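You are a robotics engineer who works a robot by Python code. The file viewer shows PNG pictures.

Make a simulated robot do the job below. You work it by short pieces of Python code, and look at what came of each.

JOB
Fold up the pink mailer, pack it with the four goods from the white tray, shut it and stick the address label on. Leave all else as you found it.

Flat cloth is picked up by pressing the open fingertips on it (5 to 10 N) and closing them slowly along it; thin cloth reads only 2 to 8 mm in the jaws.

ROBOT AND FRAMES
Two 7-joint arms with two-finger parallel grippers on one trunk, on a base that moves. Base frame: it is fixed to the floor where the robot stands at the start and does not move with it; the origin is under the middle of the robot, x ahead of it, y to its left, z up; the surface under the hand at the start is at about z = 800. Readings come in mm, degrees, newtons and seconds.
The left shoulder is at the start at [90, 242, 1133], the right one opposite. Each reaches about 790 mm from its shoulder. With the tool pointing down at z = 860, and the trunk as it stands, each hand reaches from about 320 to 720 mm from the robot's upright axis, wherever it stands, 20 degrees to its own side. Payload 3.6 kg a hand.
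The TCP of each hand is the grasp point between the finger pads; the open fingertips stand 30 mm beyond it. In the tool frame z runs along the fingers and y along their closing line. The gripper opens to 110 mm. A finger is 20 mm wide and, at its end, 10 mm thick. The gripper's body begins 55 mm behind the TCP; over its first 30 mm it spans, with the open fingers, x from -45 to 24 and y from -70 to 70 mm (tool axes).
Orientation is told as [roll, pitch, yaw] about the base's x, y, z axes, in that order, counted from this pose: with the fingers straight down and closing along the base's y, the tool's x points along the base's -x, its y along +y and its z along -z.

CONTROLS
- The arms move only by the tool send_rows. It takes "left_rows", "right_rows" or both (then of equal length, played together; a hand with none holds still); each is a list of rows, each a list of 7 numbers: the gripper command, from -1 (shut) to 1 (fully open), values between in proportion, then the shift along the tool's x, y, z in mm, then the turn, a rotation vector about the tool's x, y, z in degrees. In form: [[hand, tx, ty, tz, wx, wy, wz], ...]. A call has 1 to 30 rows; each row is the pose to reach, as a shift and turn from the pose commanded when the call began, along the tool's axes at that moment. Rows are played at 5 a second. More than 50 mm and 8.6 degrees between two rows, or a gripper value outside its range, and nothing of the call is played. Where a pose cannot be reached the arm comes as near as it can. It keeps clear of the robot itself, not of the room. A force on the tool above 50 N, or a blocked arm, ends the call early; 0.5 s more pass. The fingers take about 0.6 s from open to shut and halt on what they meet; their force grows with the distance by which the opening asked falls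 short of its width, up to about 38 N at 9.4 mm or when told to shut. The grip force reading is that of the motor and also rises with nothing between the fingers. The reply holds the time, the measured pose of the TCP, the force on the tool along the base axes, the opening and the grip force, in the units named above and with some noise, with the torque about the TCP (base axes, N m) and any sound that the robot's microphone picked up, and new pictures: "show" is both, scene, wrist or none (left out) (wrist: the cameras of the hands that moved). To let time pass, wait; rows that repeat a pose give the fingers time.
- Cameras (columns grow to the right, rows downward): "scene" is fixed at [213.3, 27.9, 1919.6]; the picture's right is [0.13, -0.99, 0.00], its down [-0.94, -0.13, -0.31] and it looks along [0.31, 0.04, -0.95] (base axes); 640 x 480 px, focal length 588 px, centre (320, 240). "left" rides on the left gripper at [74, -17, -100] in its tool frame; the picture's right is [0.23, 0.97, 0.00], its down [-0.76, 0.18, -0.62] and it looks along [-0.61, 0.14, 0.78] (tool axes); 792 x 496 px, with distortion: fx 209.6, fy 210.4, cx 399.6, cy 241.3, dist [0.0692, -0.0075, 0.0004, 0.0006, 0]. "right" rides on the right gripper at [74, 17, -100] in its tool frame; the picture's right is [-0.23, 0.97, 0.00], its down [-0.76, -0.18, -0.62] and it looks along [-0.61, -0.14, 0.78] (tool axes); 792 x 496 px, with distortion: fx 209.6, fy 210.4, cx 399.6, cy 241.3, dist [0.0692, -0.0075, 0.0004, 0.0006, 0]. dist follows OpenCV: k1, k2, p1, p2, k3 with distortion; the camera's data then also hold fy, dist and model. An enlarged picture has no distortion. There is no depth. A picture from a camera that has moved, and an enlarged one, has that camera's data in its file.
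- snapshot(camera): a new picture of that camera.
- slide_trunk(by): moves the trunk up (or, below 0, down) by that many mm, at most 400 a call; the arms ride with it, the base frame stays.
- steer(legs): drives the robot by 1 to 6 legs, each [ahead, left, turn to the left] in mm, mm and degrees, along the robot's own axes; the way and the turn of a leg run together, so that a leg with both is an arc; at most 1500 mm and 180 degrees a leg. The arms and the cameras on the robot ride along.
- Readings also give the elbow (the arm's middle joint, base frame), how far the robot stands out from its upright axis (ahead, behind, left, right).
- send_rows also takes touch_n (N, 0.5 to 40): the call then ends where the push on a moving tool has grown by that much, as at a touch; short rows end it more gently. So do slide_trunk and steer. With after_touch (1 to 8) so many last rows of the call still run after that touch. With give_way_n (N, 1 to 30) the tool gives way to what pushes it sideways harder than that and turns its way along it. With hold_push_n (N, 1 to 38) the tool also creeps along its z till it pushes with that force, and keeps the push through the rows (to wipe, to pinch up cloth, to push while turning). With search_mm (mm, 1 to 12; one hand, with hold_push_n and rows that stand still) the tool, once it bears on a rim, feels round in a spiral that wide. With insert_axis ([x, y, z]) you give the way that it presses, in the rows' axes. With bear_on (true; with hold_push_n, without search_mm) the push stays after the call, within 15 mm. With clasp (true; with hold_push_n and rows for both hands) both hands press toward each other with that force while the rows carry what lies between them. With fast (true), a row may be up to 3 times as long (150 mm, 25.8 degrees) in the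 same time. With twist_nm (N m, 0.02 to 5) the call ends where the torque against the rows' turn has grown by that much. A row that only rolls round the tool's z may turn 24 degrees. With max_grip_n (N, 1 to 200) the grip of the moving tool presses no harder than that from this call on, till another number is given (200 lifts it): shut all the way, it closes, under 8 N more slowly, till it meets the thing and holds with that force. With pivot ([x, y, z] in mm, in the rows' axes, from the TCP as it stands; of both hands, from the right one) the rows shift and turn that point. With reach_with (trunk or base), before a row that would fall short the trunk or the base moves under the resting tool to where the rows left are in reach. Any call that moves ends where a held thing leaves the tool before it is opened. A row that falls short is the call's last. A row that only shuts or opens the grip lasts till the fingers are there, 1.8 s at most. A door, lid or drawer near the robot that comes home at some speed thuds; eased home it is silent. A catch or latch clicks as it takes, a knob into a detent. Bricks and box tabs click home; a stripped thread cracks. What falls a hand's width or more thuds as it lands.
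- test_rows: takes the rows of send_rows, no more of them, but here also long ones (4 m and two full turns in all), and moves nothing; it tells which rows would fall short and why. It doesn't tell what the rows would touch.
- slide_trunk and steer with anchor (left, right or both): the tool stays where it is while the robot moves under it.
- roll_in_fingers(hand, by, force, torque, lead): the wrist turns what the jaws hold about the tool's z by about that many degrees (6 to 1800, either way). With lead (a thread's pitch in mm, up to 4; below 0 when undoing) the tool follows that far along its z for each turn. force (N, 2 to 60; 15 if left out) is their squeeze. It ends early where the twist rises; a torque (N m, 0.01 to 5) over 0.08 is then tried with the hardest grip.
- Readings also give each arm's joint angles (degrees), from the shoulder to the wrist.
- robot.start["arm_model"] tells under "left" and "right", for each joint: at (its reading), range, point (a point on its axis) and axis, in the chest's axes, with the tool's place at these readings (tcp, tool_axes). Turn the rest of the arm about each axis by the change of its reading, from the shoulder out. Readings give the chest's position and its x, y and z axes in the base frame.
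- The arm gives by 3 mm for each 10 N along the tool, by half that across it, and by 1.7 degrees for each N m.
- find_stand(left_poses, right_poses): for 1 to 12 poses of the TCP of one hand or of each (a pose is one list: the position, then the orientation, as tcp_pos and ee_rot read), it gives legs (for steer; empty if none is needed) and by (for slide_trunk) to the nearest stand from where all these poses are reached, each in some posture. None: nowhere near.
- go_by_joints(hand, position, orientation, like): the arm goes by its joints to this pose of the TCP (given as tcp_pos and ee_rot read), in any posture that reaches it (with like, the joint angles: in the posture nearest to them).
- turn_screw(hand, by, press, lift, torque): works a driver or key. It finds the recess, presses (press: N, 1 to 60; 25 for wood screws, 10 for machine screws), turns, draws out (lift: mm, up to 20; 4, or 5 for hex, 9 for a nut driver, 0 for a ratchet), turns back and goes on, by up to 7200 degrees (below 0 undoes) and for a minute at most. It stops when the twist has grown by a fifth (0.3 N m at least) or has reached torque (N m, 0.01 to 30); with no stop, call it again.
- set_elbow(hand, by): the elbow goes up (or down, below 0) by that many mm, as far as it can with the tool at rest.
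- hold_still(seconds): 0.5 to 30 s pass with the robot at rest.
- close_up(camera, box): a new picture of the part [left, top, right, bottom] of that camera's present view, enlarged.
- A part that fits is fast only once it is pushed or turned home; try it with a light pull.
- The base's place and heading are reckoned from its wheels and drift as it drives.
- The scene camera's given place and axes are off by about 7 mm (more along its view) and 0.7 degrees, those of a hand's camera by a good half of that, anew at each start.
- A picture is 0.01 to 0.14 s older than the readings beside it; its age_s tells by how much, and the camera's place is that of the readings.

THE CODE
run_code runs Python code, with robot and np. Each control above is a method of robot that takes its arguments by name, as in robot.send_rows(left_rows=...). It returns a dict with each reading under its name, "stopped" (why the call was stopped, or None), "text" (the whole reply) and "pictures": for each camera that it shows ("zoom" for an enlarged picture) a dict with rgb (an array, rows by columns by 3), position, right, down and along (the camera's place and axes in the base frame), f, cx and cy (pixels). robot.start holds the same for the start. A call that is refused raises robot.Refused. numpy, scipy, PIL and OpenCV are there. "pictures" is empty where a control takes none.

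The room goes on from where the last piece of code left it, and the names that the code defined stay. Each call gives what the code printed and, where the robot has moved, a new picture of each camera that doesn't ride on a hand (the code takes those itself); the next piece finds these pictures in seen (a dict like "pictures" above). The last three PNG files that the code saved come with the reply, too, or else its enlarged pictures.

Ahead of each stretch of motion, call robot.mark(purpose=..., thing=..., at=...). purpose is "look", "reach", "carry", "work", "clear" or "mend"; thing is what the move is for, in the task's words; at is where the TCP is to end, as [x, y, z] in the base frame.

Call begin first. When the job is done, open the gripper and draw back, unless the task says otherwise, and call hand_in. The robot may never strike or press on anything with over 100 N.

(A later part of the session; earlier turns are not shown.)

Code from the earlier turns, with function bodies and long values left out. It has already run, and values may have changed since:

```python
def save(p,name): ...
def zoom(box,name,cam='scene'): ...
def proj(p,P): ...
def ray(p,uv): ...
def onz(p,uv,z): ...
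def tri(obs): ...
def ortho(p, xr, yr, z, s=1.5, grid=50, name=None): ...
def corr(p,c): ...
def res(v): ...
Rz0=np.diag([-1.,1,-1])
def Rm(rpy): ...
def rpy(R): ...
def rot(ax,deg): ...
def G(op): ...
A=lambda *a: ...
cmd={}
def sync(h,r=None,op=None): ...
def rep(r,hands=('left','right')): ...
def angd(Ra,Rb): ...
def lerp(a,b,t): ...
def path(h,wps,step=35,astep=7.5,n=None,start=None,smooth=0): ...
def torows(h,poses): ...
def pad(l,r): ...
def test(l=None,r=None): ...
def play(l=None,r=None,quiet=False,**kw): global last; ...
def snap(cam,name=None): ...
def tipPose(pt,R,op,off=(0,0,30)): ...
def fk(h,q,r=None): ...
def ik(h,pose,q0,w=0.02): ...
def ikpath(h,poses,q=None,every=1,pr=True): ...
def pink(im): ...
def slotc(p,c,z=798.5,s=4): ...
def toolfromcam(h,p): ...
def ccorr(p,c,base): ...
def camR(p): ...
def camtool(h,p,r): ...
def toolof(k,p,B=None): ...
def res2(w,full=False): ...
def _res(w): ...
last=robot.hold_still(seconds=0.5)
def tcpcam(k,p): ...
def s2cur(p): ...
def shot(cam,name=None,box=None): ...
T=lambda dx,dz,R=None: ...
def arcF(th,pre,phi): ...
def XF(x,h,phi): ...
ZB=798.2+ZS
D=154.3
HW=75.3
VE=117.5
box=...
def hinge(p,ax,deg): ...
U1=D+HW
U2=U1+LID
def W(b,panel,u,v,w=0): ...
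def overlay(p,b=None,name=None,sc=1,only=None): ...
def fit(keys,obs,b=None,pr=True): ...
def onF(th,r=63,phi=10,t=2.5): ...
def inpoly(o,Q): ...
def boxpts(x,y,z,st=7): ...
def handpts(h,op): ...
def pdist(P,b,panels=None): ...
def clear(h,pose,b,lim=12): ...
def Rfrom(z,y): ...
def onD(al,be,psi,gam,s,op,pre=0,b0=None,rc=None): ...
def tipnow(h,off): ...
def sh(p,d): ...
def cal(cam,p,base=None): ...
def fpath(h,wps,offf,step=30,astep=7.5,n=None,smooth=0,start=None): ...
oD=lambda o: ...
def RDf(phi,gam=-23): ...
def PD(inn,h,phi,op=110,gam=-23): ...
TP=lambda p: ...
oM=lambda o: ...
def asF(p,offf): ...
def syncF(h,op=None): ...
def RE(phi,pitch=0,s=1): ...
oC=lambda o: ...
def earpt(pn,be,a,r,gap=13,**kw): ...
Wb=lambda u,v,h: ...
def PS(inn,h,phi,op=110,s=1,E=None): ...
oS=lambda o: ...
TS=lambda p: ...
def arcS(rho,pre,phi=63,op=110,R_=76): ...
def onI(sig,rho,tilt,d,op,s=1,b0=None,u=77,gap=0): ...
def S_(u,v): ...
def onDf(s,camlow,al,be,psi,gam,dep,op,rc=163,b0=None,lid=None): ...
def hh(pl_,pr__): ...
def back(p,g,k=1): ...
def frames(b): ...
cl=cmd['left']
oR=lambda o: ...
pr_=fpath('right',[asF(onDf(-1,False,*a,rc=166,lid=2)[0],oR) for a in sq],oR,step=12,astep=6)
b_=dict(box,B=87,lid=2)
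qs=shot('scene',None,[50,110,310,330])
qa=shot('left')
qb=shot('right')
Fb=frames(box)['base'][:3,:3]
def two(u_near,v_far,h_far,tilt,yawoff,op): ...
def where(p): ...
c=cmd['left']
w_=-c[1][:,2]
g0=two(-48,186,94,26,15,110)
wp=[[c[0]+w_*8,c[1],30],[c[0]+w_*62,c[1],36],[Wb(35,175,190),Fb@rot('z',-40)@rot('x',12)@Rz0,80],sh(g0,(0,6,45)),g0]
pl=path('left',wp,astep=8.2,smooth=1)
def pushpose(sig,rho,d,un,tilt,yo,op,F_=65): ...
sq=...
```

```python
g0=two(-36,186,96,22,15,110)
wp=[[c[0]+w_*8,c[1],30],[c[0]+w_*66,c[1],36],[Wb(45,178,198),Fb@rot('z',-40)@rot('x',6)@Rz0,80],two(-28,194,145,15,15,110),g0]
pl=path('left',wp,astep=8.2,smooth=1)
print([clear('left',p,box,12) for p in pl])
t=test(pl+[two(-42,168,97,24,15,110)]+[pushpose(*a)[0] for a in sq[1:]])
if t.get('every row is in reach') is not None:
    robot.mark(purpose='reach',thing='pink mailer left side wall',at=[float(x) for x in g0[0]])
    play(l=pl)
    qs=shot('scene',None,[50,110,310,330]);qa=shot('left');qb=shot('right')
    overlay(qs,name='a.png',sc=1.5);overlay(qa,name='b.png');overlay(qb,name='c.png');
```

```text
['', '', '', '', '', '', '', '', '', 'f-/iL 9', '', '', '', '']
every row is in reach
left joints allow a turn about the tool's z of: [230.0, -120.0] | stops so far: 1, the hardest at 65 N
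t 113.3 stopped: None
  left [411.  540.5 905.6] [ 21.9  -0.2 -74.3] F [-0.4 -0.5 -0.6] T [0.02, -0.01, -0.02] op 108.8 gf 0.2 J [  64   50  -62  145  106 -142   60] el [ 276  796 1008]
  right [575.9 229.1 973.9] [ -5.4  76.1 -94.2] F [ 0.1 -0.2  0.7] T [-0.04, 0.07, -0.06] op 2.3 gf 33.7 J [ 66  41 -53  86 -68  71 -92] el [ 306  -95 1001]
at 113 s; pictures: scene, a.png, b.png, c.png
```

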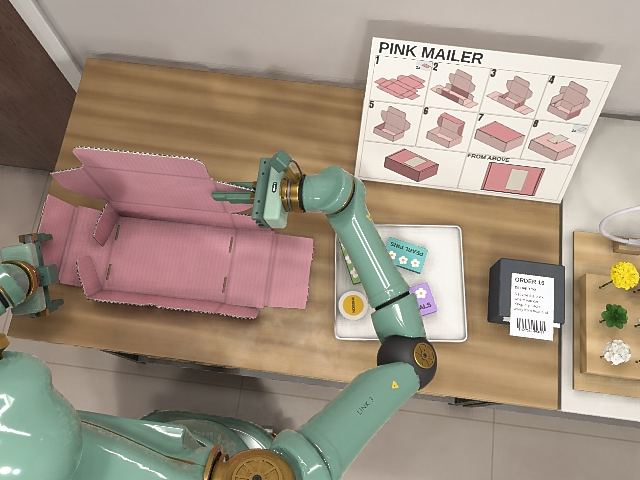

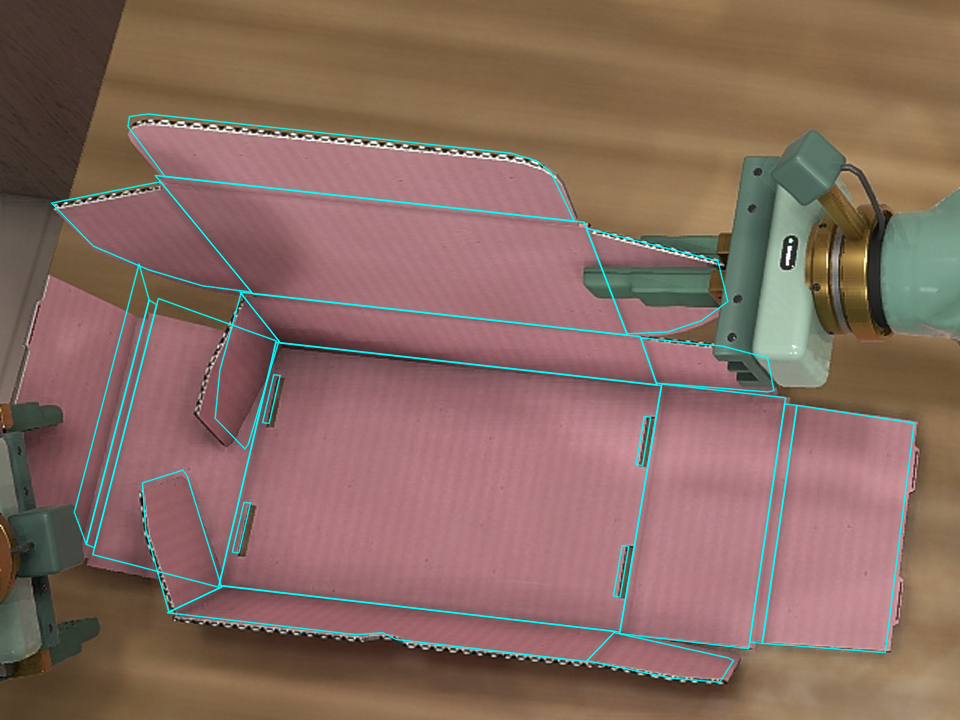

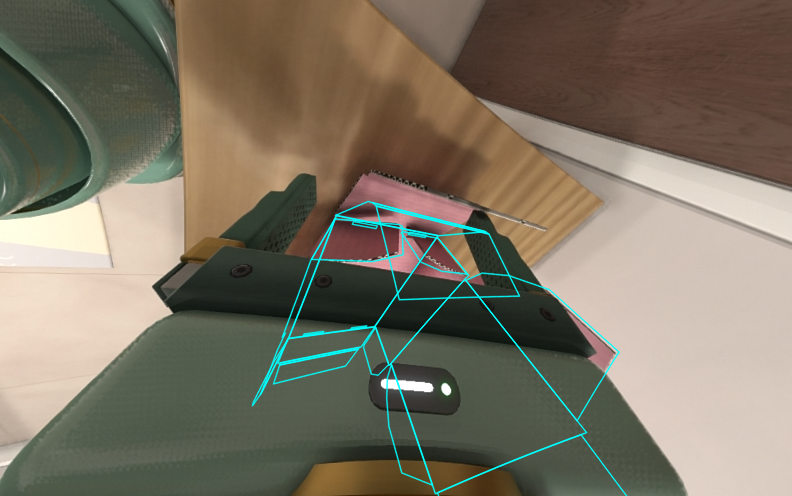

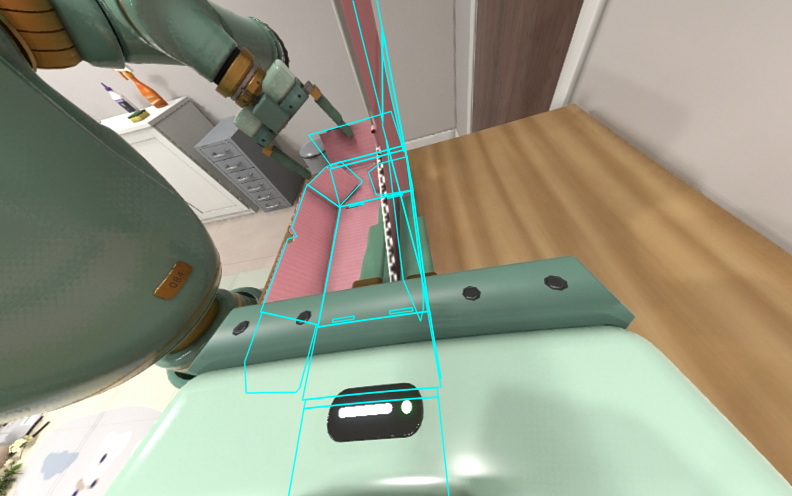

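```python
ob=[(*S_(274,401),'base',117.9,115),(*S_(245,529),'base',36.3,115),(*S_(646,441),'base',117.9,-115),(*S_(624,571),'base',36.3,-115),
 (*S_(50,277),'iL',D-6,277),(qa,(547,231),'iL',D-6,277,-1.5),(qa,(425,188),'iL',6,277,-1.5),(*S_(85,565),'sL',-1,197),(qb,(325,136),'iL',6,277),(qb,(374,122),'iL',D-6,277),
 (*S_(300,628),'F',(-HW,0,-1.5),(-HW,100,-1.5)),(*S_(550,659),'F',(-HW,0,-1.5),(-HW,100,-1.5)),
 (*S_(140,490),'eFL',-58,190,-1.5),(*S_(197,414),'eBL',D+58,190,-1.5)]
box.update(sL=28,rL=20,iL=20)
fit(['x','y','yaw','F','eBL','eFL','sL','iL'],ob)
overlay(qs,name='a.png',sc=1.5);overlay(qa,name='b.png');overlay(qb,name='c.png');
sync('left');print(where(cmd['left']),clear('left',cmd['left'],box,30))
f_=np.linalg.inv(frames(box)['base']);print((f_@np.r_[W(box,'iL',60,277),1]),(f_@np.r_[W(box,'sL',60,197),1]))
```

```text
{'x': 411.1, 'y': 354.5, 'yaw': 2.4, 'F': 68.2, 'eBL': 78.3, 'eFL': 66.4, 'sL': 23.2, 'iL': 34.3} max res 30.8
('far', array([ 71., 190.,  97.]), array([ 66., 210.,  97.]), 'near', array([-28., 167.,  56.]), array([-33., 186.,  56.])) f+/iL -1
[ 60.  212.  106.1   1. ] [ 60.  190.8  30.2   1. ]
at 113 s; pictures: a.png, b.png, c.png
```

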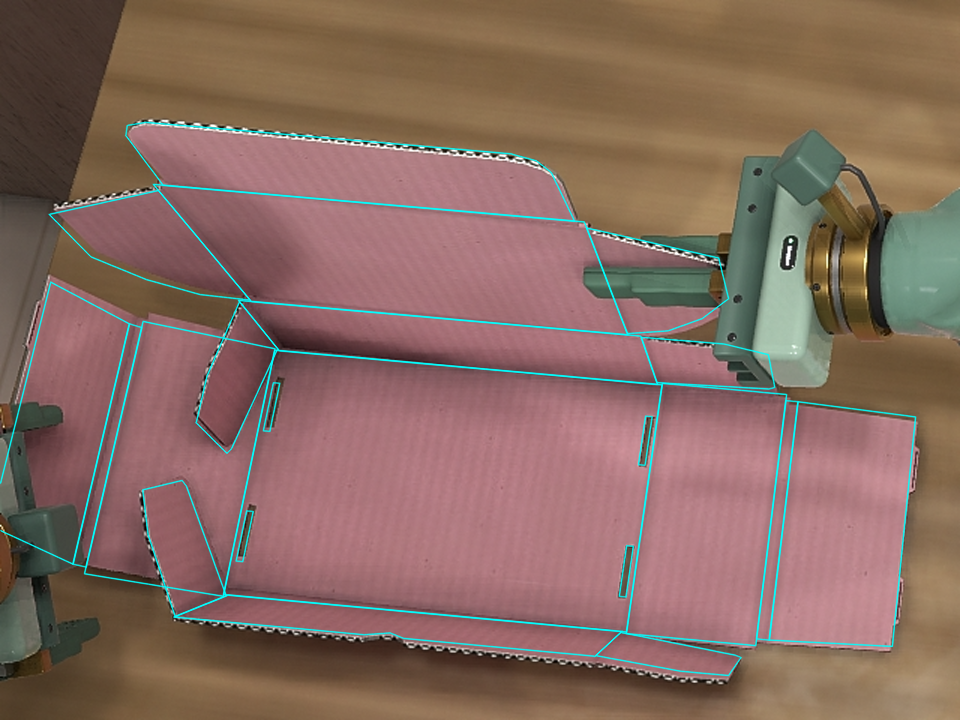

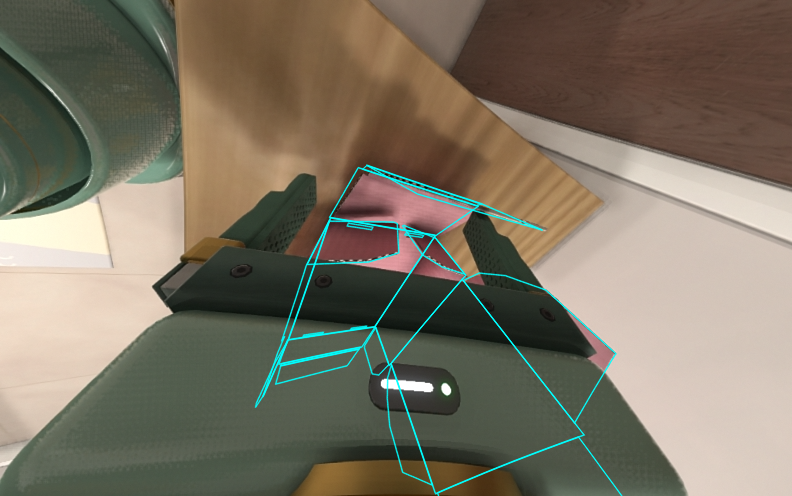

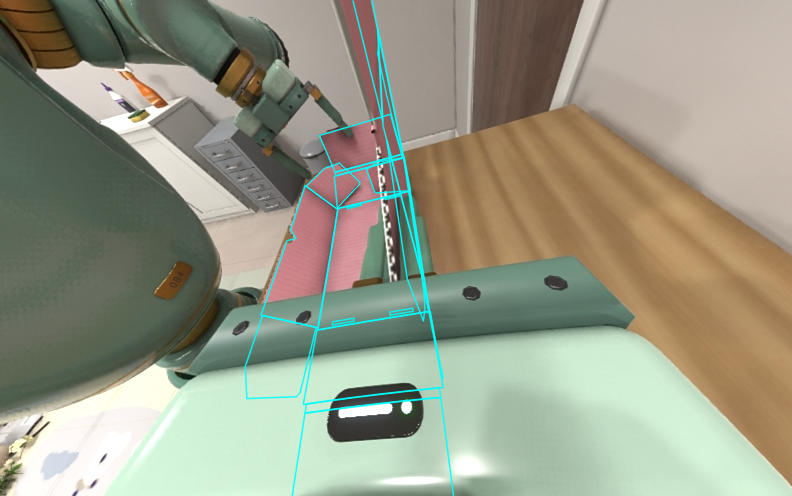

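```python
ob=[o for o in ob if not(o[0] is qb and o[1]==(374,122))]
fit(['x','y','yaw','F','eBL','eFL','sL','iL'],ob)
rho0=box['rL']+box['iL'];print(rho0)
Fb=frames(box)['base'][:3,:3]
def two(u_near,v_far,h_far,tilt,yawoff,op,phi=0):
    R=Fb@rot('x',-phi)@rot('z',-90+yawoff)@rot('x',tilt)@Rz0
    far=A(-10,op/2,31);near=max((A(k,-op/2,31) for k in(-10,10)),key=lambda o:(Fb.T@R@o)[0])
    d=Fb.T@R@(far-near)
    return tipPose(W(box,'base',u_near+d[0],v_far,h_far),R,op,far)
def pushpose(sig,rho,d,un,tilt,yo,op,phi,F_=66):
    b=dict(box,sL=sig,rL=rho/2,iL=rho/2,F=F_,eFL=max(68,90-(90-sig)*.4),eBL=max(78,90-(90-sig)*.15))
    q=np.linalg.inv(frames(b)['base'])@np.r_[W(b,'iL',60,204.5+d,-3),1]
    v=q[1] if sig+rho<=180 else q[1]-20*min(1,(sig+rho-180)/5)
    return two(un,v,q[2],tilt,yo,op,phi),b
sync('left',op=110);c=cmd['left']
sq=[(24,54,14,-34,12,25,110,18),(35,56,12,-38,13,25,110,15),(47,58,10,-44,15,26,110,12),(60,60,10,-46,16,28,110,10),(72,62,10,-44,17,28,110,8),(75,62,10,-25,17,28,110,8,70),(78,62,10,-4,17,28,110,8,87)]
p0=pushpose(*sq[0])[0]
wp=[two(-28,186,120,18,15,110),two(-26,222,122,14,20,110,10),sh(p0,Fb@A(0,20,35)),sh(p0,Fb@A(0,7,0))]
pl=path('left',wp,step=22,astep=8,smooth=0)
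for p in pl: print(where(p),clear('left',p,box,10))
for a in sq:
    p,b=pushpose(*a);print(a,where(p),clear('left',p,b,8))
test(pl+[pushpose(*a)[0] for a in sq]);
```

```text
{'x': 413.3, 'y': 356.0, 'yaw': 1.4, 'F': 66.0, 'eBL': 78.7, 'eFL': 66.4, 'sL': 21.8, 'iL': 35.2} max res 3.1
55.16119251975794
('far', array([ 71., 187., 112.]), array([ 65., 207., 112.]), 'near', array([-30., 161.,  76.]), array([-35., 180.,  76.])) 
('far', array([ 73., 196., 121.]), array([ 68., 215., 120.]), 'near', array([-28., 165.,  90.]), array([-33., 184.,  89.])) 
('far', array([ 74., 216., 122.]), array([ 68., 234., 119.]), 'near', array([-26., 177.,  99.]), array([-33., 196.,  96.])) 
('far', array([ 70., 222., 108.]), array([ 63., 240., 104.]), 'near', array([-29., 177.,  93.]), array([-37., 195.,  88.])) f+/iL 7
('far', array([ 64., 221.,  87.]), array([ 56., 238.,  81.]), 'near', array([-34., 171.,  78.]), array([-42., 188.,  73.])) f+/iL 8
('far', array([ 64., 215.,  68.]), array([ 55., 232.,  63.]), 'near', array([-34., 164.,  61.]), array([-42., 182.,  55.])) f+/iL 6
('far', array([ 64., 208.,  50.]), array([ 55., 225.,  44.]), 'near', array([-34., 158.,  42.]), array([-42., 175.,  37.])) f+/iL 4
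(24, 54, 14, -34, 12, 25, 110, 18) ('far', array([ 64., 201.,  50.]), array([ 55., 218.,  44.]), 'near', array([-34., 151.,  42.]), array([-42., 168.,  37.])) f+/iL 0
(35, 56, 12, -38, 13, 25, 110, 15) ('far', array([ 59., 189.,  63.]), array([ 51., 207.,  58.]), 'near', array([-38., 139.,  51.]), array([-46., 157.,  46.])) f+/iL -0
(47, 58, 10, -44, 15, 26, 110, 12) ('far', array([ 51., 175.,  74.]), array([ 43., 192.,  70.]), 'near', array([-44., 123.,  56.]), array([-53., 141.,  52.])) f+/iL -0
(60, 60, 10, -46, 16, 28, 110, 10) ('far', array([ 47., 156.,  84.]), array([ 38., 174.,  81.]), 'near', array([-46., 102.,  63.]), array([-55., 119.,  60.])) f+/iL 0
(72, 62, 10, -44, 17, 28, 110, 8) ('far', array([ 49., 138.,  90.]), array([ 39., 155.,  87.]), 'near', array([-44.,  84.,  65.]), array([-53., 102.,  62.])) f+/rL 8, f+/iL -0
(75, 62, 10, -25, 17, 28, 110, 8, 70) ('far', array([ 68., 133.,  90.]), array([ 58., 150.,  88.]), 'near', array([-25.,  79.,  65.]), array([-34.,  97.,  63.])) f+/rL 7, f+/iL 0, f-/F -1
(78, 62, 10, -4, 17, 28, 110, 8, 87) ('far', array([ 89., 128.,  91.]), array([ 79., 146.,  88.]), 'near', array([-4., 75., 66.]), array([-13.,  92.,  63.])) f+/rL 7, f+/iL -0, f-/F -1
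every row is in reach
at 113 s; pictures: scene
```

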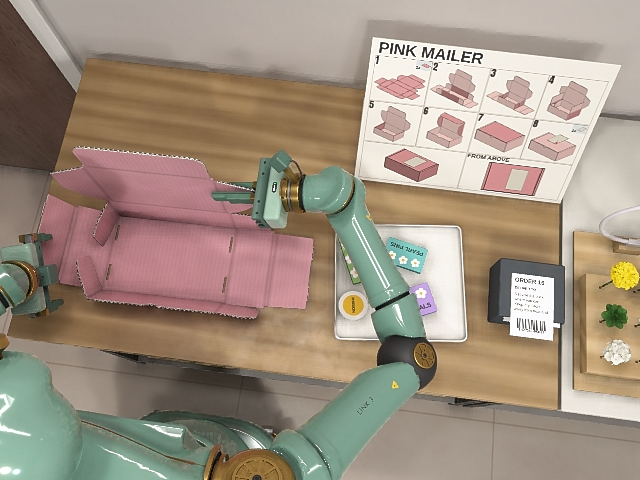

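```python
sq=[(22,55,14,-34,12,25,110,18),(35,56,12,-38,15,25,110,15),(47,58,10,-44,19,26,110,12),(58,60,10,-41,22,28,110,10,66),(66,61,10,-26,22,28,110,9,70),(72,62,10,-12,22,28,110,8,80),(78,62,10,-4,22,28,110,8,87)]
p0=pushpose(*sq[0])[0]
wp=[two(-28,186,122,18,15,110),two(-26,228,124,14,20,110,10),sh(p0,Fb@A(0,24,38)),sh(p0,Fb@A(0,7,0))]
pl=path('left',wp,step=22,astep=8)
p2=path('left',[pushpose(*a)[0] for a in sq],step=11,astep=4,start=pl[-1])
for p in p2[::2]: print(where(p))
t=test(pl+p2)
if 'every row is in reach' in t['text']:
    robot.mark(purpose='mend',thing='pink mailer left side wall',at=[float(x) for x in pl[-1][0]])
    play(l=pl,quiet=True);print(where([np.array(last['left_tcp_pos']),Rm(last['left_ee_rot']),110]),where(pl[-1]))
    sync('left',op=110)
    robot.mark(purpose='work',thing='pink mailer left side wall',at=[float(x) for x in p2[-1][0]])
    play(l=p2+[p2[-1]]*2)
    b_=pushpose(*sq[-1])[1]
    qs=shot('scene',None,[50,110,310,330]);qa=shot('left');qb=shot('right')
    overlay(qs,b_,name='a.png',sc=1.5);overlay(qa,b_,name='b.png');shot('right','c.png',[280,90,420,260]);
```

```text
('far', array([ 63., 200.,  50.]), array([ 54., 217.,  45.]), 'near', array([-35., 150.,  41.]), array([-43., 167.,  36.]))
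('far', array([ 56., 186.,  65.]), array([ 48., 204.,  61.]), 'near', array([-39., 135.,  47.]), array([-48., 152.,  43.]))
('far', array([ 49., 171.,  76.]), array([ 40., 188.,  72.]), 'near', array([-43., 118.,  49.]), array([-52., 136.,  45.]))
('far', array([ 54., 155.,  84.]), array([ 45., 173.,  81.]), 'near', array([-36., 101.,  52.]), array([-45., 118.,  49.]))
('far', array([ 71., 142.,  88.]), array([ 61., 160.,  86.]), 'near', array([-19.,  89.,  55.]), array([-29., 107.,  52.]))
('far', array([ 86., 128.,  91.]), array([ 77., 146.,  88.]), 'near', array([-4., 75., 57.]), array([-13.,  92.,  54.]))
every row is in reach
left joints allow a turn about the tool's z of: [210.0, -140.0] | stops so far: 1, the hardest at 65 N
('far', array([ 63., 207.,  46.]), array([ 55., 224.,  40.]), 'near', array([-34., 156.,  38.]), array([-43., 173.,  32.])) ('far', array([ 64., 209.,  47.]), array([ 55., 227.,  42.]), 'near', array([-34., 159.,  40.]), array([-42., 176.,  34.]))
left joints allow a turn about the tool's z of: [250.0, -100.0] | stops so far: 1, the hardest at 65 N
t 117.8 stopped: None
  left [437.9 466.1 902.9] [ 18.2  -7.1 -60.5] F [-1.3  1.8  1.5] T [0.05, -0.03, 0.01] op 109.0 gf 0.9 J [  72   36  -70  134  108 -142   80] el [ 334  736 1009]
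  right [576.3 227.6 975.3] [ -4.1  76.  -92.7] F [ 1.4 -2.4  1.4] T [-0.12, -0.14, 0.03] op 2.3 gf 34.3 J [ 66  41 -53  85 -68  72 -92] el [ 304  -95 1002]
   left_mean force [-1.09, 2.35, 1.17]
   right_mean force [1.77, -2.98, 0.17]
at 118 s; pictures: scene, a.png, b.png, c.png
```

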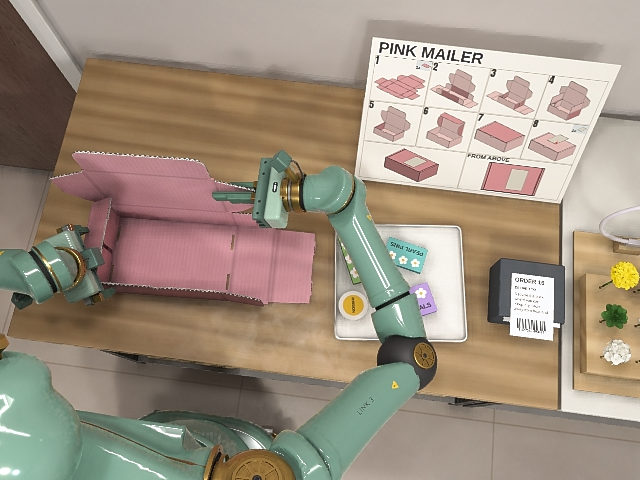

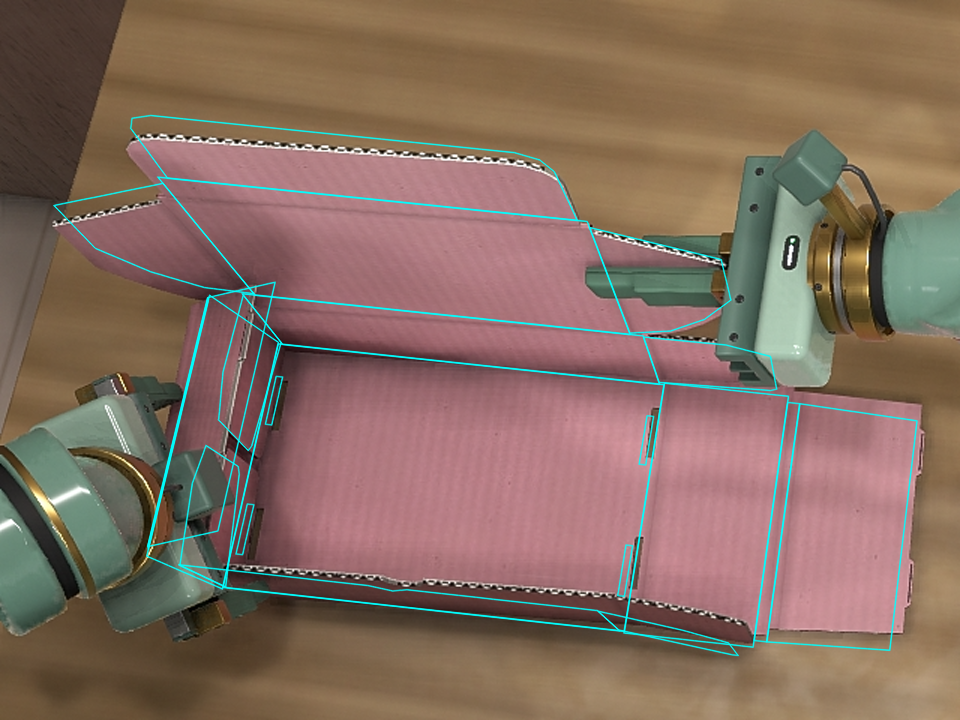

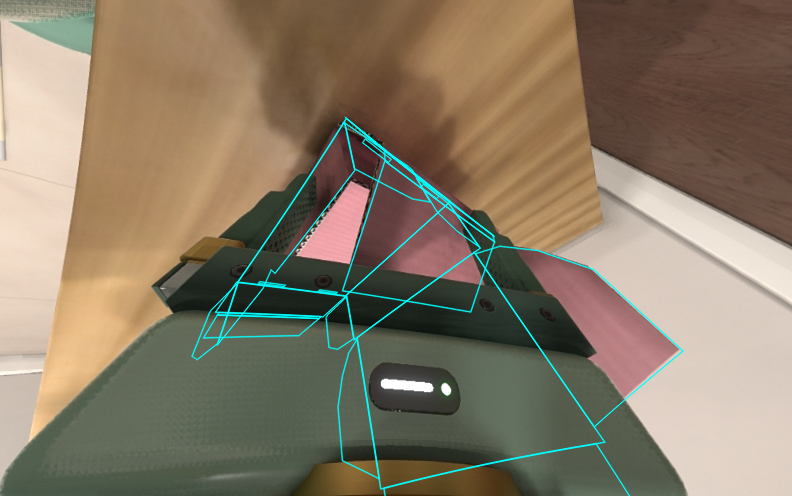

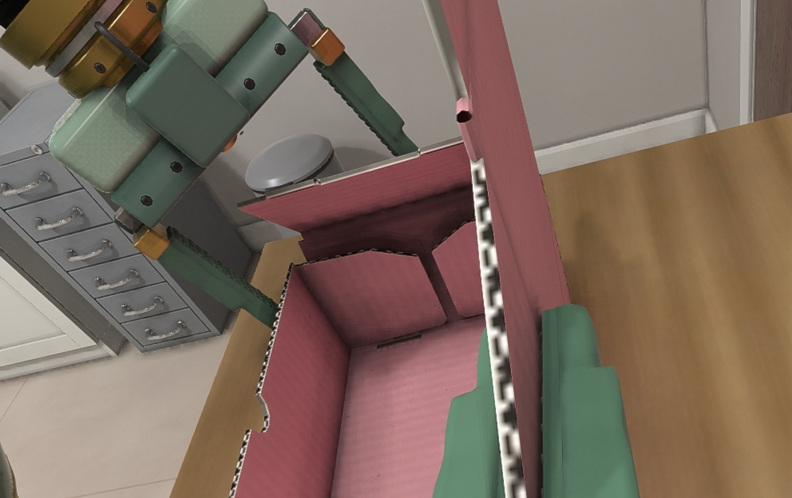

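```python
qz=shot('right',None,[280,90,420,260]);box.update(sL=78,rL=30,iL=30,F=88,eFL=86,eBL=87)
ob=[(*S_(281,406),'base',117.9,115),(*S_(255,533),'base',36.3,115),(*S_(652,433),'base',117.9,-115),(*S_(636,563),'base',36.3,-115),(*S_(903,633),'iR',6,-277),(*S_(921,405),'iR',D-6,-277),(qz,(399,341),'base',36.3,115),
 (*S_(300,571),'F',(-HW,0,-1.5),(-HW,100,-1.5)),(*S_(550,591),'F',(-HW,0,-1.5),(-HW,100,-1.5)),(qz,(293,266),'F',-HW,VE,-1.5),
 (*S_(163,197),'lid',U2,110),(*S_(588,224),'lid',U2,-110),(*S_(300,146),'tuck',(U2+69,0,-1.5),(U2+69,50,-1.5)),(*S_(645,336),'B',U1,-VE),(*S_(54,224),'dL',U1+120,175,-1.5),
 (qz,(240,206),'iL',6,277,-1.5),(*S_(254,287),'iL',D-6,277,-1.5),(qz,(299,245),'sL',-1,197),(*S_(191,306),'sL',D+1,197,-3),
 (qz,(417,256),'eFL',-58,190),(qz,(433,253),'eBL',D+58,190),(qz,(445,320),'eFL',-6,190)]
fit(['x','y','z','yaw','roll','pitch','F','B','lid','eBL','eFL','sL','iL','dL'],ob)
overlay(qs,name='a.png',sc=1.5);overlay(qa,name='b.png');overlay(qz,name='c.png');
print(where([np.array(last['left_tcp_pos']),Rm(last['left_ee_rot']),109]),where(cmd['left']))
```

```text
{'x': 413.8, 'y': 347.9, 'z': 799.9, 'yaw': 3.9, 'roll': 0.3, 'pitch': -0.1, 'F': 90.9, 'B': 90.3, 'lid': -1.5, 'eBL': 90.7, 'eFL': 89.8, 'sL': 70.7, 'iL': 37.4, 'dL': 6.0} max res 2.9
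('far', array([ 93., 133.,  91.]), array([ 84., 151.,  89.]), 'near', array([ 1., 84., 58.]), array([ -8., 102.,  55.])) ('far', array([ 92., 133.,  91.]), array([ 83., 151.,  88.]), 'near', array([-1., 83., 57.]), array([ -9., 101.,  55.]))
at 118 s; pictures: a.png, b.png, c.png
```

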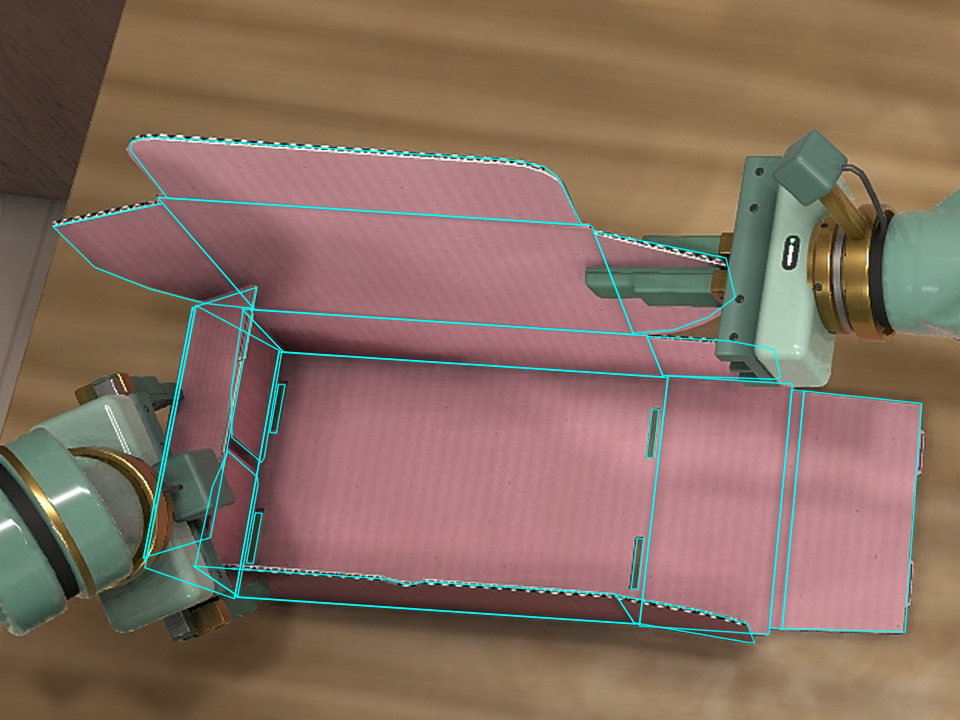

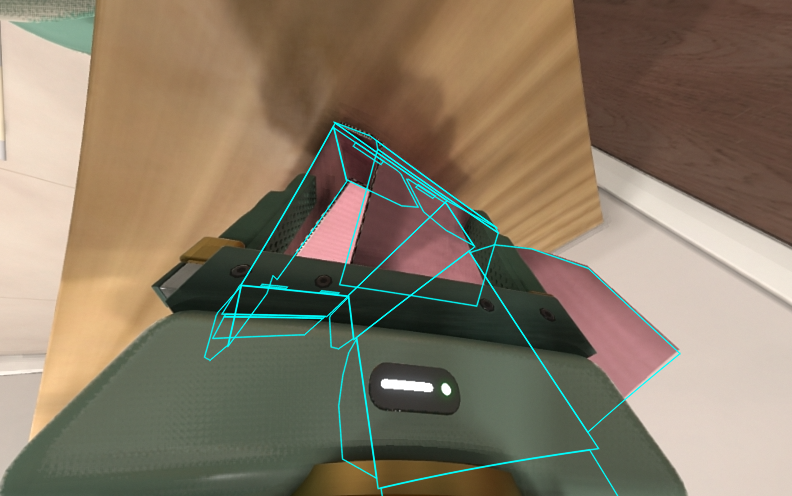

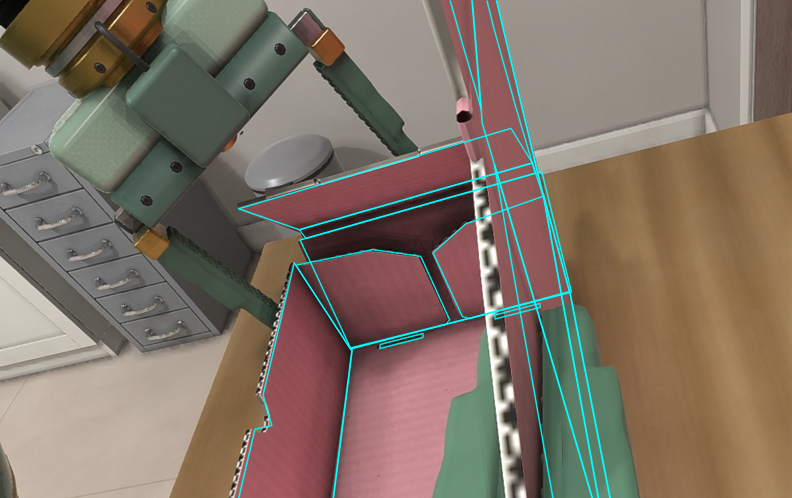

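```python
box.update(z=ZB,roll=0,pitch=0,F=89,B=89,lid=-1,eFL=90,eBL=90)
Fb=frames(box)['base'][:3,:3]
def rollpose(sig,rho,d,un,yo,phi,hn=55,op=110,dv=0,dh=0):
    b=dict(box,sL=sig,rL=rho/2,iL=rho/2)
    q=np.linalg.inv(frames(b)['base'])@np.r_[W(b,'iL',60,204.5+d,-3),1]
    v=q[1] if sig+rho<=180 else q[1]-19*min(1,(sig+rho-180)/5)
    best=min(np.arange(0,32,.25),key=lambda t:abs(where(two(un,v,q[2]+dh,t,yo,op,phi))[4][2]-min(hn,q[2]+dh)))
    return two(un,v+dv,q[2]+dh,best,yo,op,phi),b
sync('left',op=110);c=cmd['right']
sq=[(76,68,16,-1.5,27,7),(84,72,26,-2,24,5),(91,78,38,-2,20,2),(91,89,52,-2,16,0)]
for a in sq:
    p,b=rollpose(*a);print(a,where(p),clear('left',p,b,8))
pl=path('left',[rollpose(*a)[0] for a in sq],step=9,astep=3)
robot.mark(purpose='work',thing='pink mailer left inner flap',at=[float(x) for x in pl[-1][0]])
play(pl+[pl[-1]]*2,[sh(c,(1.5,0,0)),sh(c,(3,0,0))])
b_=rollpose(*sq[-1])[1]
qs=shot('scene',None,[50,110,310,330]);qa=shot('left');qz=shot('right',None,[280,90,420,260])
overlay(qs,b_,name='a.png',sc=1.5);save(qa,'b.png');save(qz,'c.png')
```

```text
(76, 68, 16, -1.5, 27, 7) ('far', array([ 88., 125.,  93.]), array([ 79., 143.,  91.]), 'near', array([-2., 74., 55.]), array([-11.,  92.,  53.])) f+/iL -0, f-/F -1
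(84, 72, 26, -2, 24, 5) ('far', array([ 90., 102.,  96.]), array([ 82., 120.,  94.]), 'near', array([-2., 57., 55.]), array([-10.,  76.,  53.])) f+/iL 0, f-/F -1
(91, 78, 38, -2, 20, 2) ('far', array([95., 77., 93.]), array([88., 96., 92.]), 'near', array([-2., 41., 55.]), array([-9., 60., 55.])) f+/iL -0, f-/F -1
(91, 89, 52, -2, 16, 0) ('far', array([100.,  62.,  85.]), array([94., 81., 85.]), 'near', array([-2., 32., 55.]), array([-8., 52., 55.])) f+/iL 0, f-/F -1
left joints allow a turn about the tool's z of: [250.0, -110.0] | right joints allow a turn about the tool's z of: [320.0, -70.0] | stops so far: 1, the hardest at 65 N
t 120.1 stopped: None
  left [449.1 405.1 901.1] [ 15.7  -0.1 -69.8] F [-1.2  0.9  0.8] T [0.02, -0.04, 0.02] op 108.8 gf 0.0 J [  80   23  -77  122  113 -141   75] el [ 369  672 1031]
  right [579.5 227.5 975.4] [ -4.4  75.9 -93.1] F [ 1.3 -1.2 -0.1] T [-0.16, -0.12, 0.04] op 2.3 gf 34.5 J [ 66  40 -54  84 -68  72 -92] el [ 310  -91 1004]
   left_mean force [-1.45, 1.31, 1.44]
   right_mean force [0.76, -1.94, 0.47]
at 120 s; pictures: scene, a.png, b.png, c.png
```

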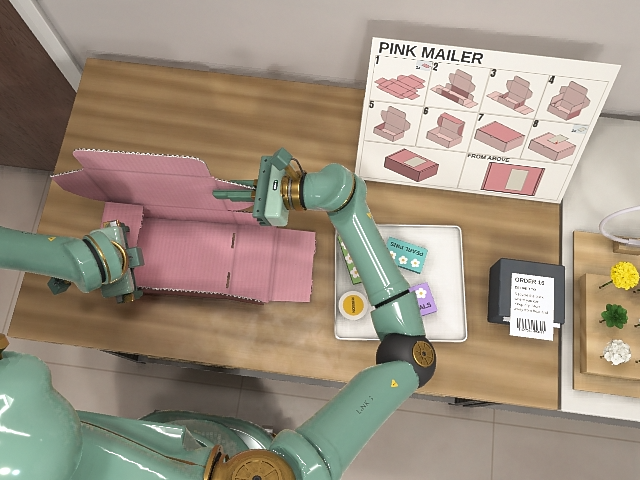

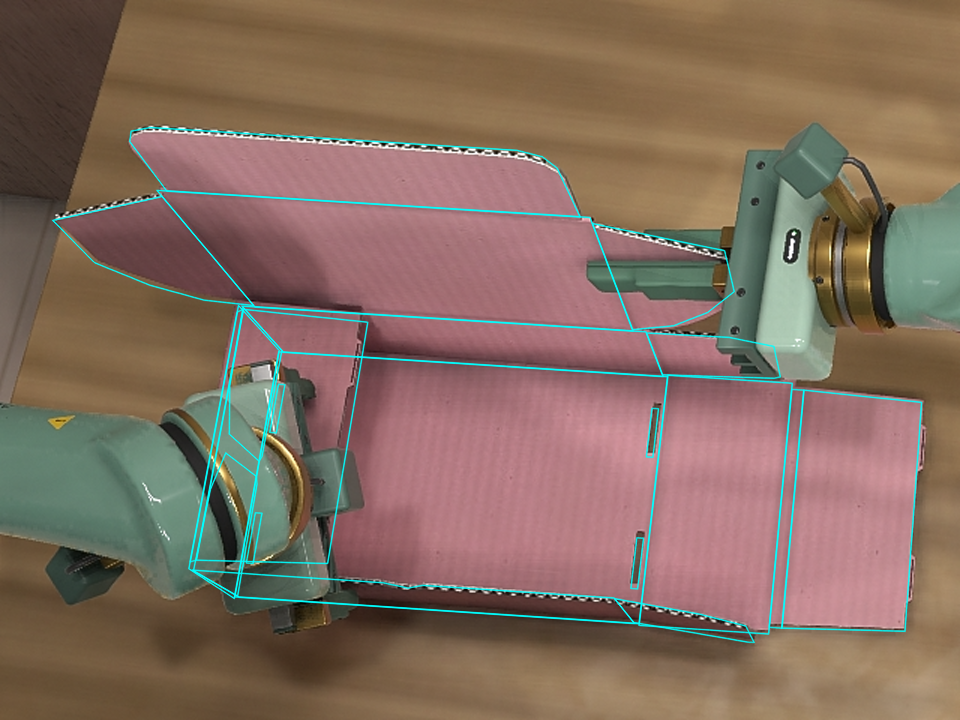

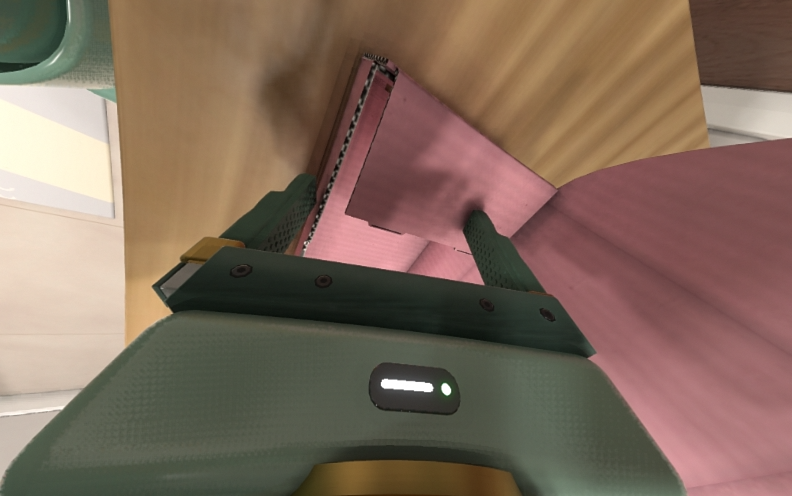

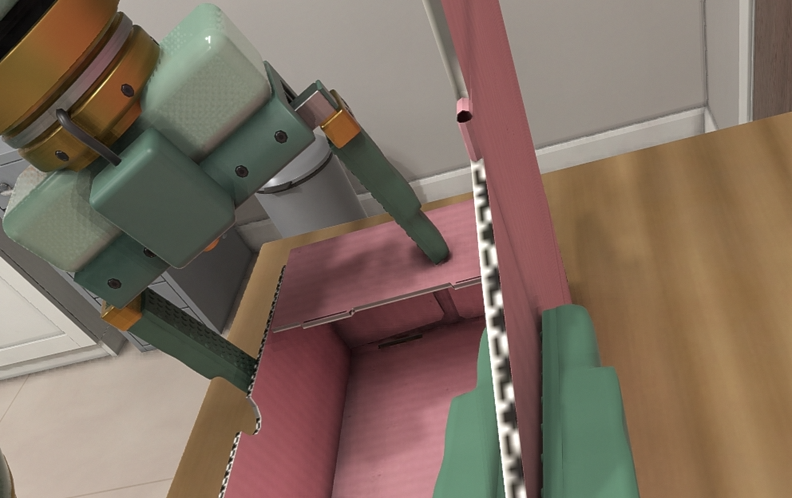

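```python
sq=[(91,96,36,-2,15,0,55,110),(90,110,40,-2,12,0,52,108),(90,128,45,-2,9,-1,48,104),(90,145,49,-2,6,-2,45,100),(90,160,52,-2.5,4,-3,45,96)]
for a in sq:
    p,b=rollpose(*a);print(a,where(p),clear('left',p,b,8))
pl=path('left',[rollpose(*a)[0] for a in sq],step=8,astep=3)
play(pl+[pl[-1]]*2)
b_=rollpose(*sq[-1])[1]
qs=shot('scene',None,[50,110,310,330]);qa=shot('left');qz=shot('right',None,[280,110,420,260])
overlay(qs,b_,name='a.png',sc=1.5);save(qa,'b.png');overlay(qz,b_,name='c.png',only=['iL','base']);
```

```text
(91, 96, 36, -2, 15, 0, 55, 110) ('far', array([102.,  58.,  80.]), array([96., 78., 80.]), 'near', array([-2., 30., 55.]), array([-7., 50., 55.])) f+/iL -0, f-/F -1
(90, 110, 40, -2, 12, 0, 52, 108) ('far', array([102.,  57.,  70.]), array([98., 76., 70.]), 'near', array([-2., 34., 52.]), array([-6., 54., 52.])) f+/iL -0, f-/F -1
(90, 128, 45, -2, 9, -1, 48, 104) ('far', array([101.,  57.,  55.]), array([97., 77., 55.]), 'near', array([-2., 41., 48.]), array([-5., 61., 49.])) f+/iL -1, f-/F -1
(90, 145, 49, -2, 6, -2, 45, 100) ('far', array([97., 64., 41.]), array([95., 83., 41.]), 'near', array([-2., 53., 40.]), array([-4., 73., 41.])) f+/iL -1, f-/F -1
(90, 160, 52, -2.5, 4, -3, 45, 96) ('far', array([93., 73., 30.]), array([92., 93., 31.]), 'near', array([-2., 67., 30.]), array([-4., 87., 31.])) f+/iL -1, f-/F -1
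left joints allow a turn about the tool's z of: [230.0, -140.0] | stops so far: 1, the hardest at 65 N
t 122.4 stopped: None
  left [452.  428.3 863.2] [  0.3   2.6 -82. ] F [-0.2 -1.7  2. ] T [-0.03, -0.1, -0.11] op 96.5 gf 0.1 J [  70   26  -68  113  118 -140   49] el [346 689 989]
  right [579.7 227.9 976. ] [ -5.9  76.2 -94.5] F [-0.3  3.  -1.1] T [0.01, 0.09, -0.02] op 2.3 gf 34.5 J [ 66  40 -54  84 -68  72 -92] el [ 306  -93 1000]
   left_mean force [0.24, -1.72, 1.83]
   right_mean force [-0.07, 1.56, 0.03]
at 122 s; pictures: scene, a.png, b.png, c.png
```

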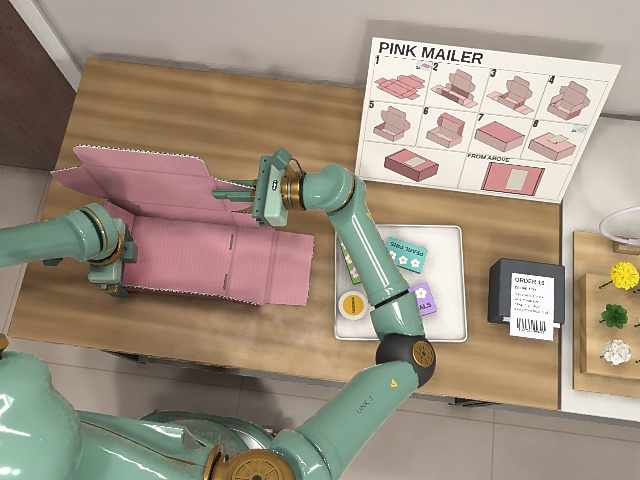

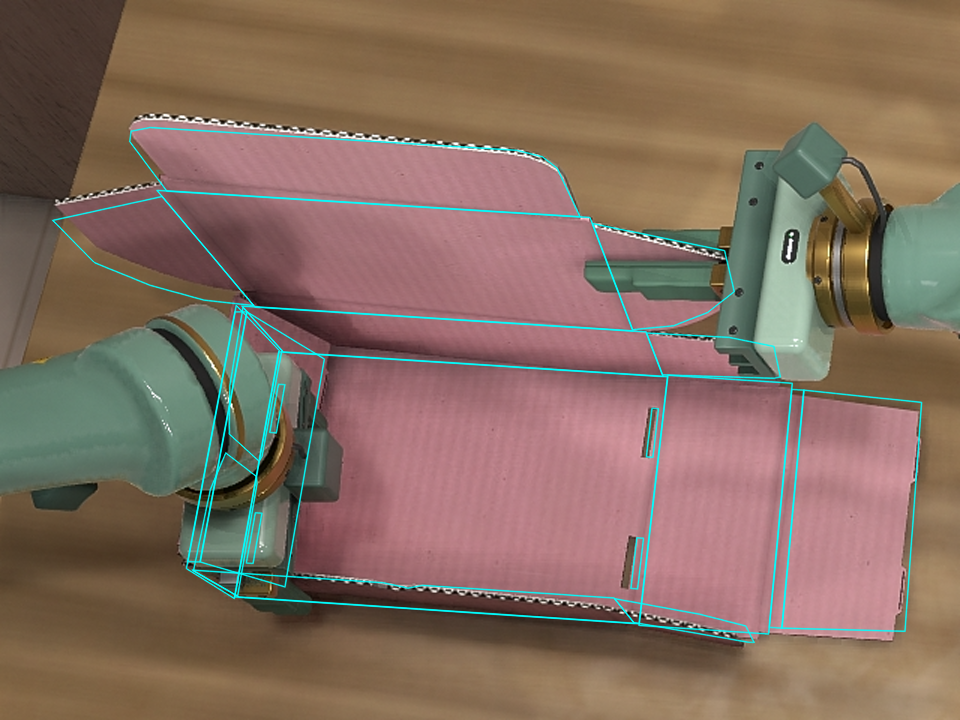

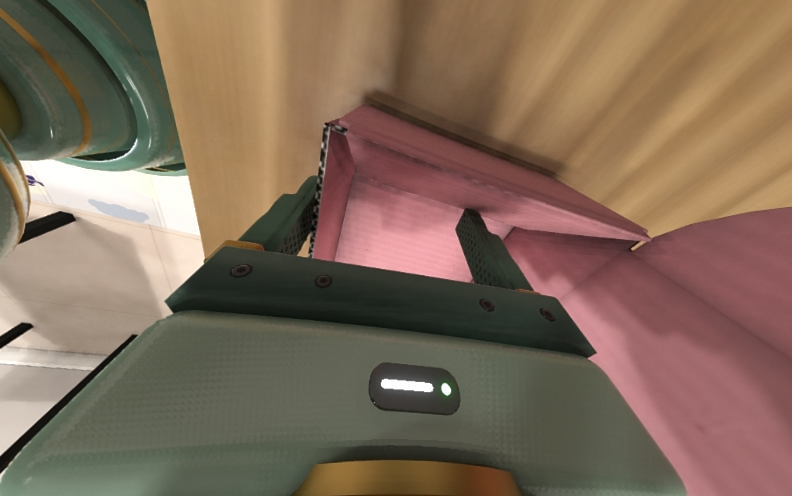

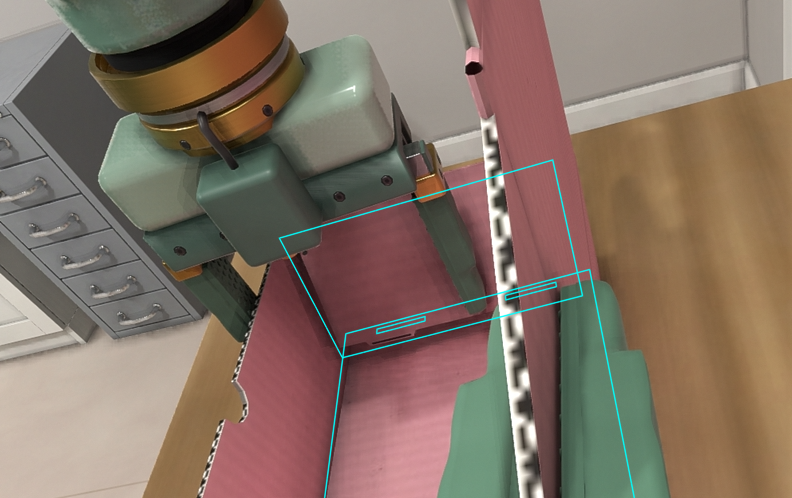

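```python
ob=[(*S_(648,433),'base',117.9,-115),(*S_(629,563),'base',36.3,-115),(*S_(892,640),'iR',6,-277),(*S_(918,412),'iR',D-6,-277),(*S_(161,184),'lid',U2,110),(*S_(588,219),'lid',U2,-110),(*S_(330,577),'F',(-HW,0,-1.5),(-HW,100,-1.5)),(*S_(550,603),'F',(-HW,0,-1.5),(-HW,100,-1.5))]
fit(['x','y','yaw','F','B'],ob);Fb=frames(box)['base'][:3,:3]
print(where(cmd['left']))
sq=[(90,168,53,-2,3,-3,45,96),(90,175,54,-1.5,2,-3,45,96),(90,180,55,-1,1,-3,45,96),(90,180,55,-1,1,-3,45,96,5),(90,180,55,-0.5,0.5,-3,45,96,10)]
pl=path('left',[rollpose(*a)[0] for a in sq],step=3,astep=3)
print(where(pl[0]),where(pl[-1]),len(pl))
play(pl,touch_n=8)
qs=shot('scene',None,[50,110,310,330]);qa=shot('left');qz=shot('right',None,[280,110,420,260])
overlay(qs,name='a.png',sc=1.5,only=['base','F','lid','iR']);save(qa,'b.png');save(qz,'c.png');
```

```text
{'x': 417.2, 'y': 354.5, 'yaw': 1.9, 'F': 86.5, 'B': 89.5} max res 1.9
('far', array([87., 70., 30.]), array([85., 90., 31.]), 'near', array([-8., 60., 30.]), array([-11.,  80.,  31.]))
('far', array([88., 72., 29.]), array([87., 92., 30.]), 'near', array([-7., 63., 29.]), array([-9., 83., 30.])) ('far', array([ 95., 101.,  22.]), array([ 95., 121.,  23.]), 'near', array([ -0., 100.,  22.]), array([ -1., 120.,  23.])) 13
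left joints allow a turn about the tool's z of: [220.0, -150.0] | stops so far: 1, the hardest at 65 N
t 125.4 stopped: None
  left [460.8 462.9 855.7] [  0.1   2.5 -88.1] F [ 0.6 -6.7  1.8] T [-0.21, -0.13, -0.38] op 96.6 gf 0.5 J [  66   31  -64  114  116 -140   37] el [329 712 984]
  right [578.  231.8 975.4] [ -6.7  77.3 -95.8] F [-1.4  7.3  0.1] T [0.48, 0.09, -0.32] op 2.8 gf 35.0 J [ 65  40 -53  85 -67  71 -92] el [ 310  -92 1000]
at 126 s; pictures: scene, a.png, b.png, c.png
```

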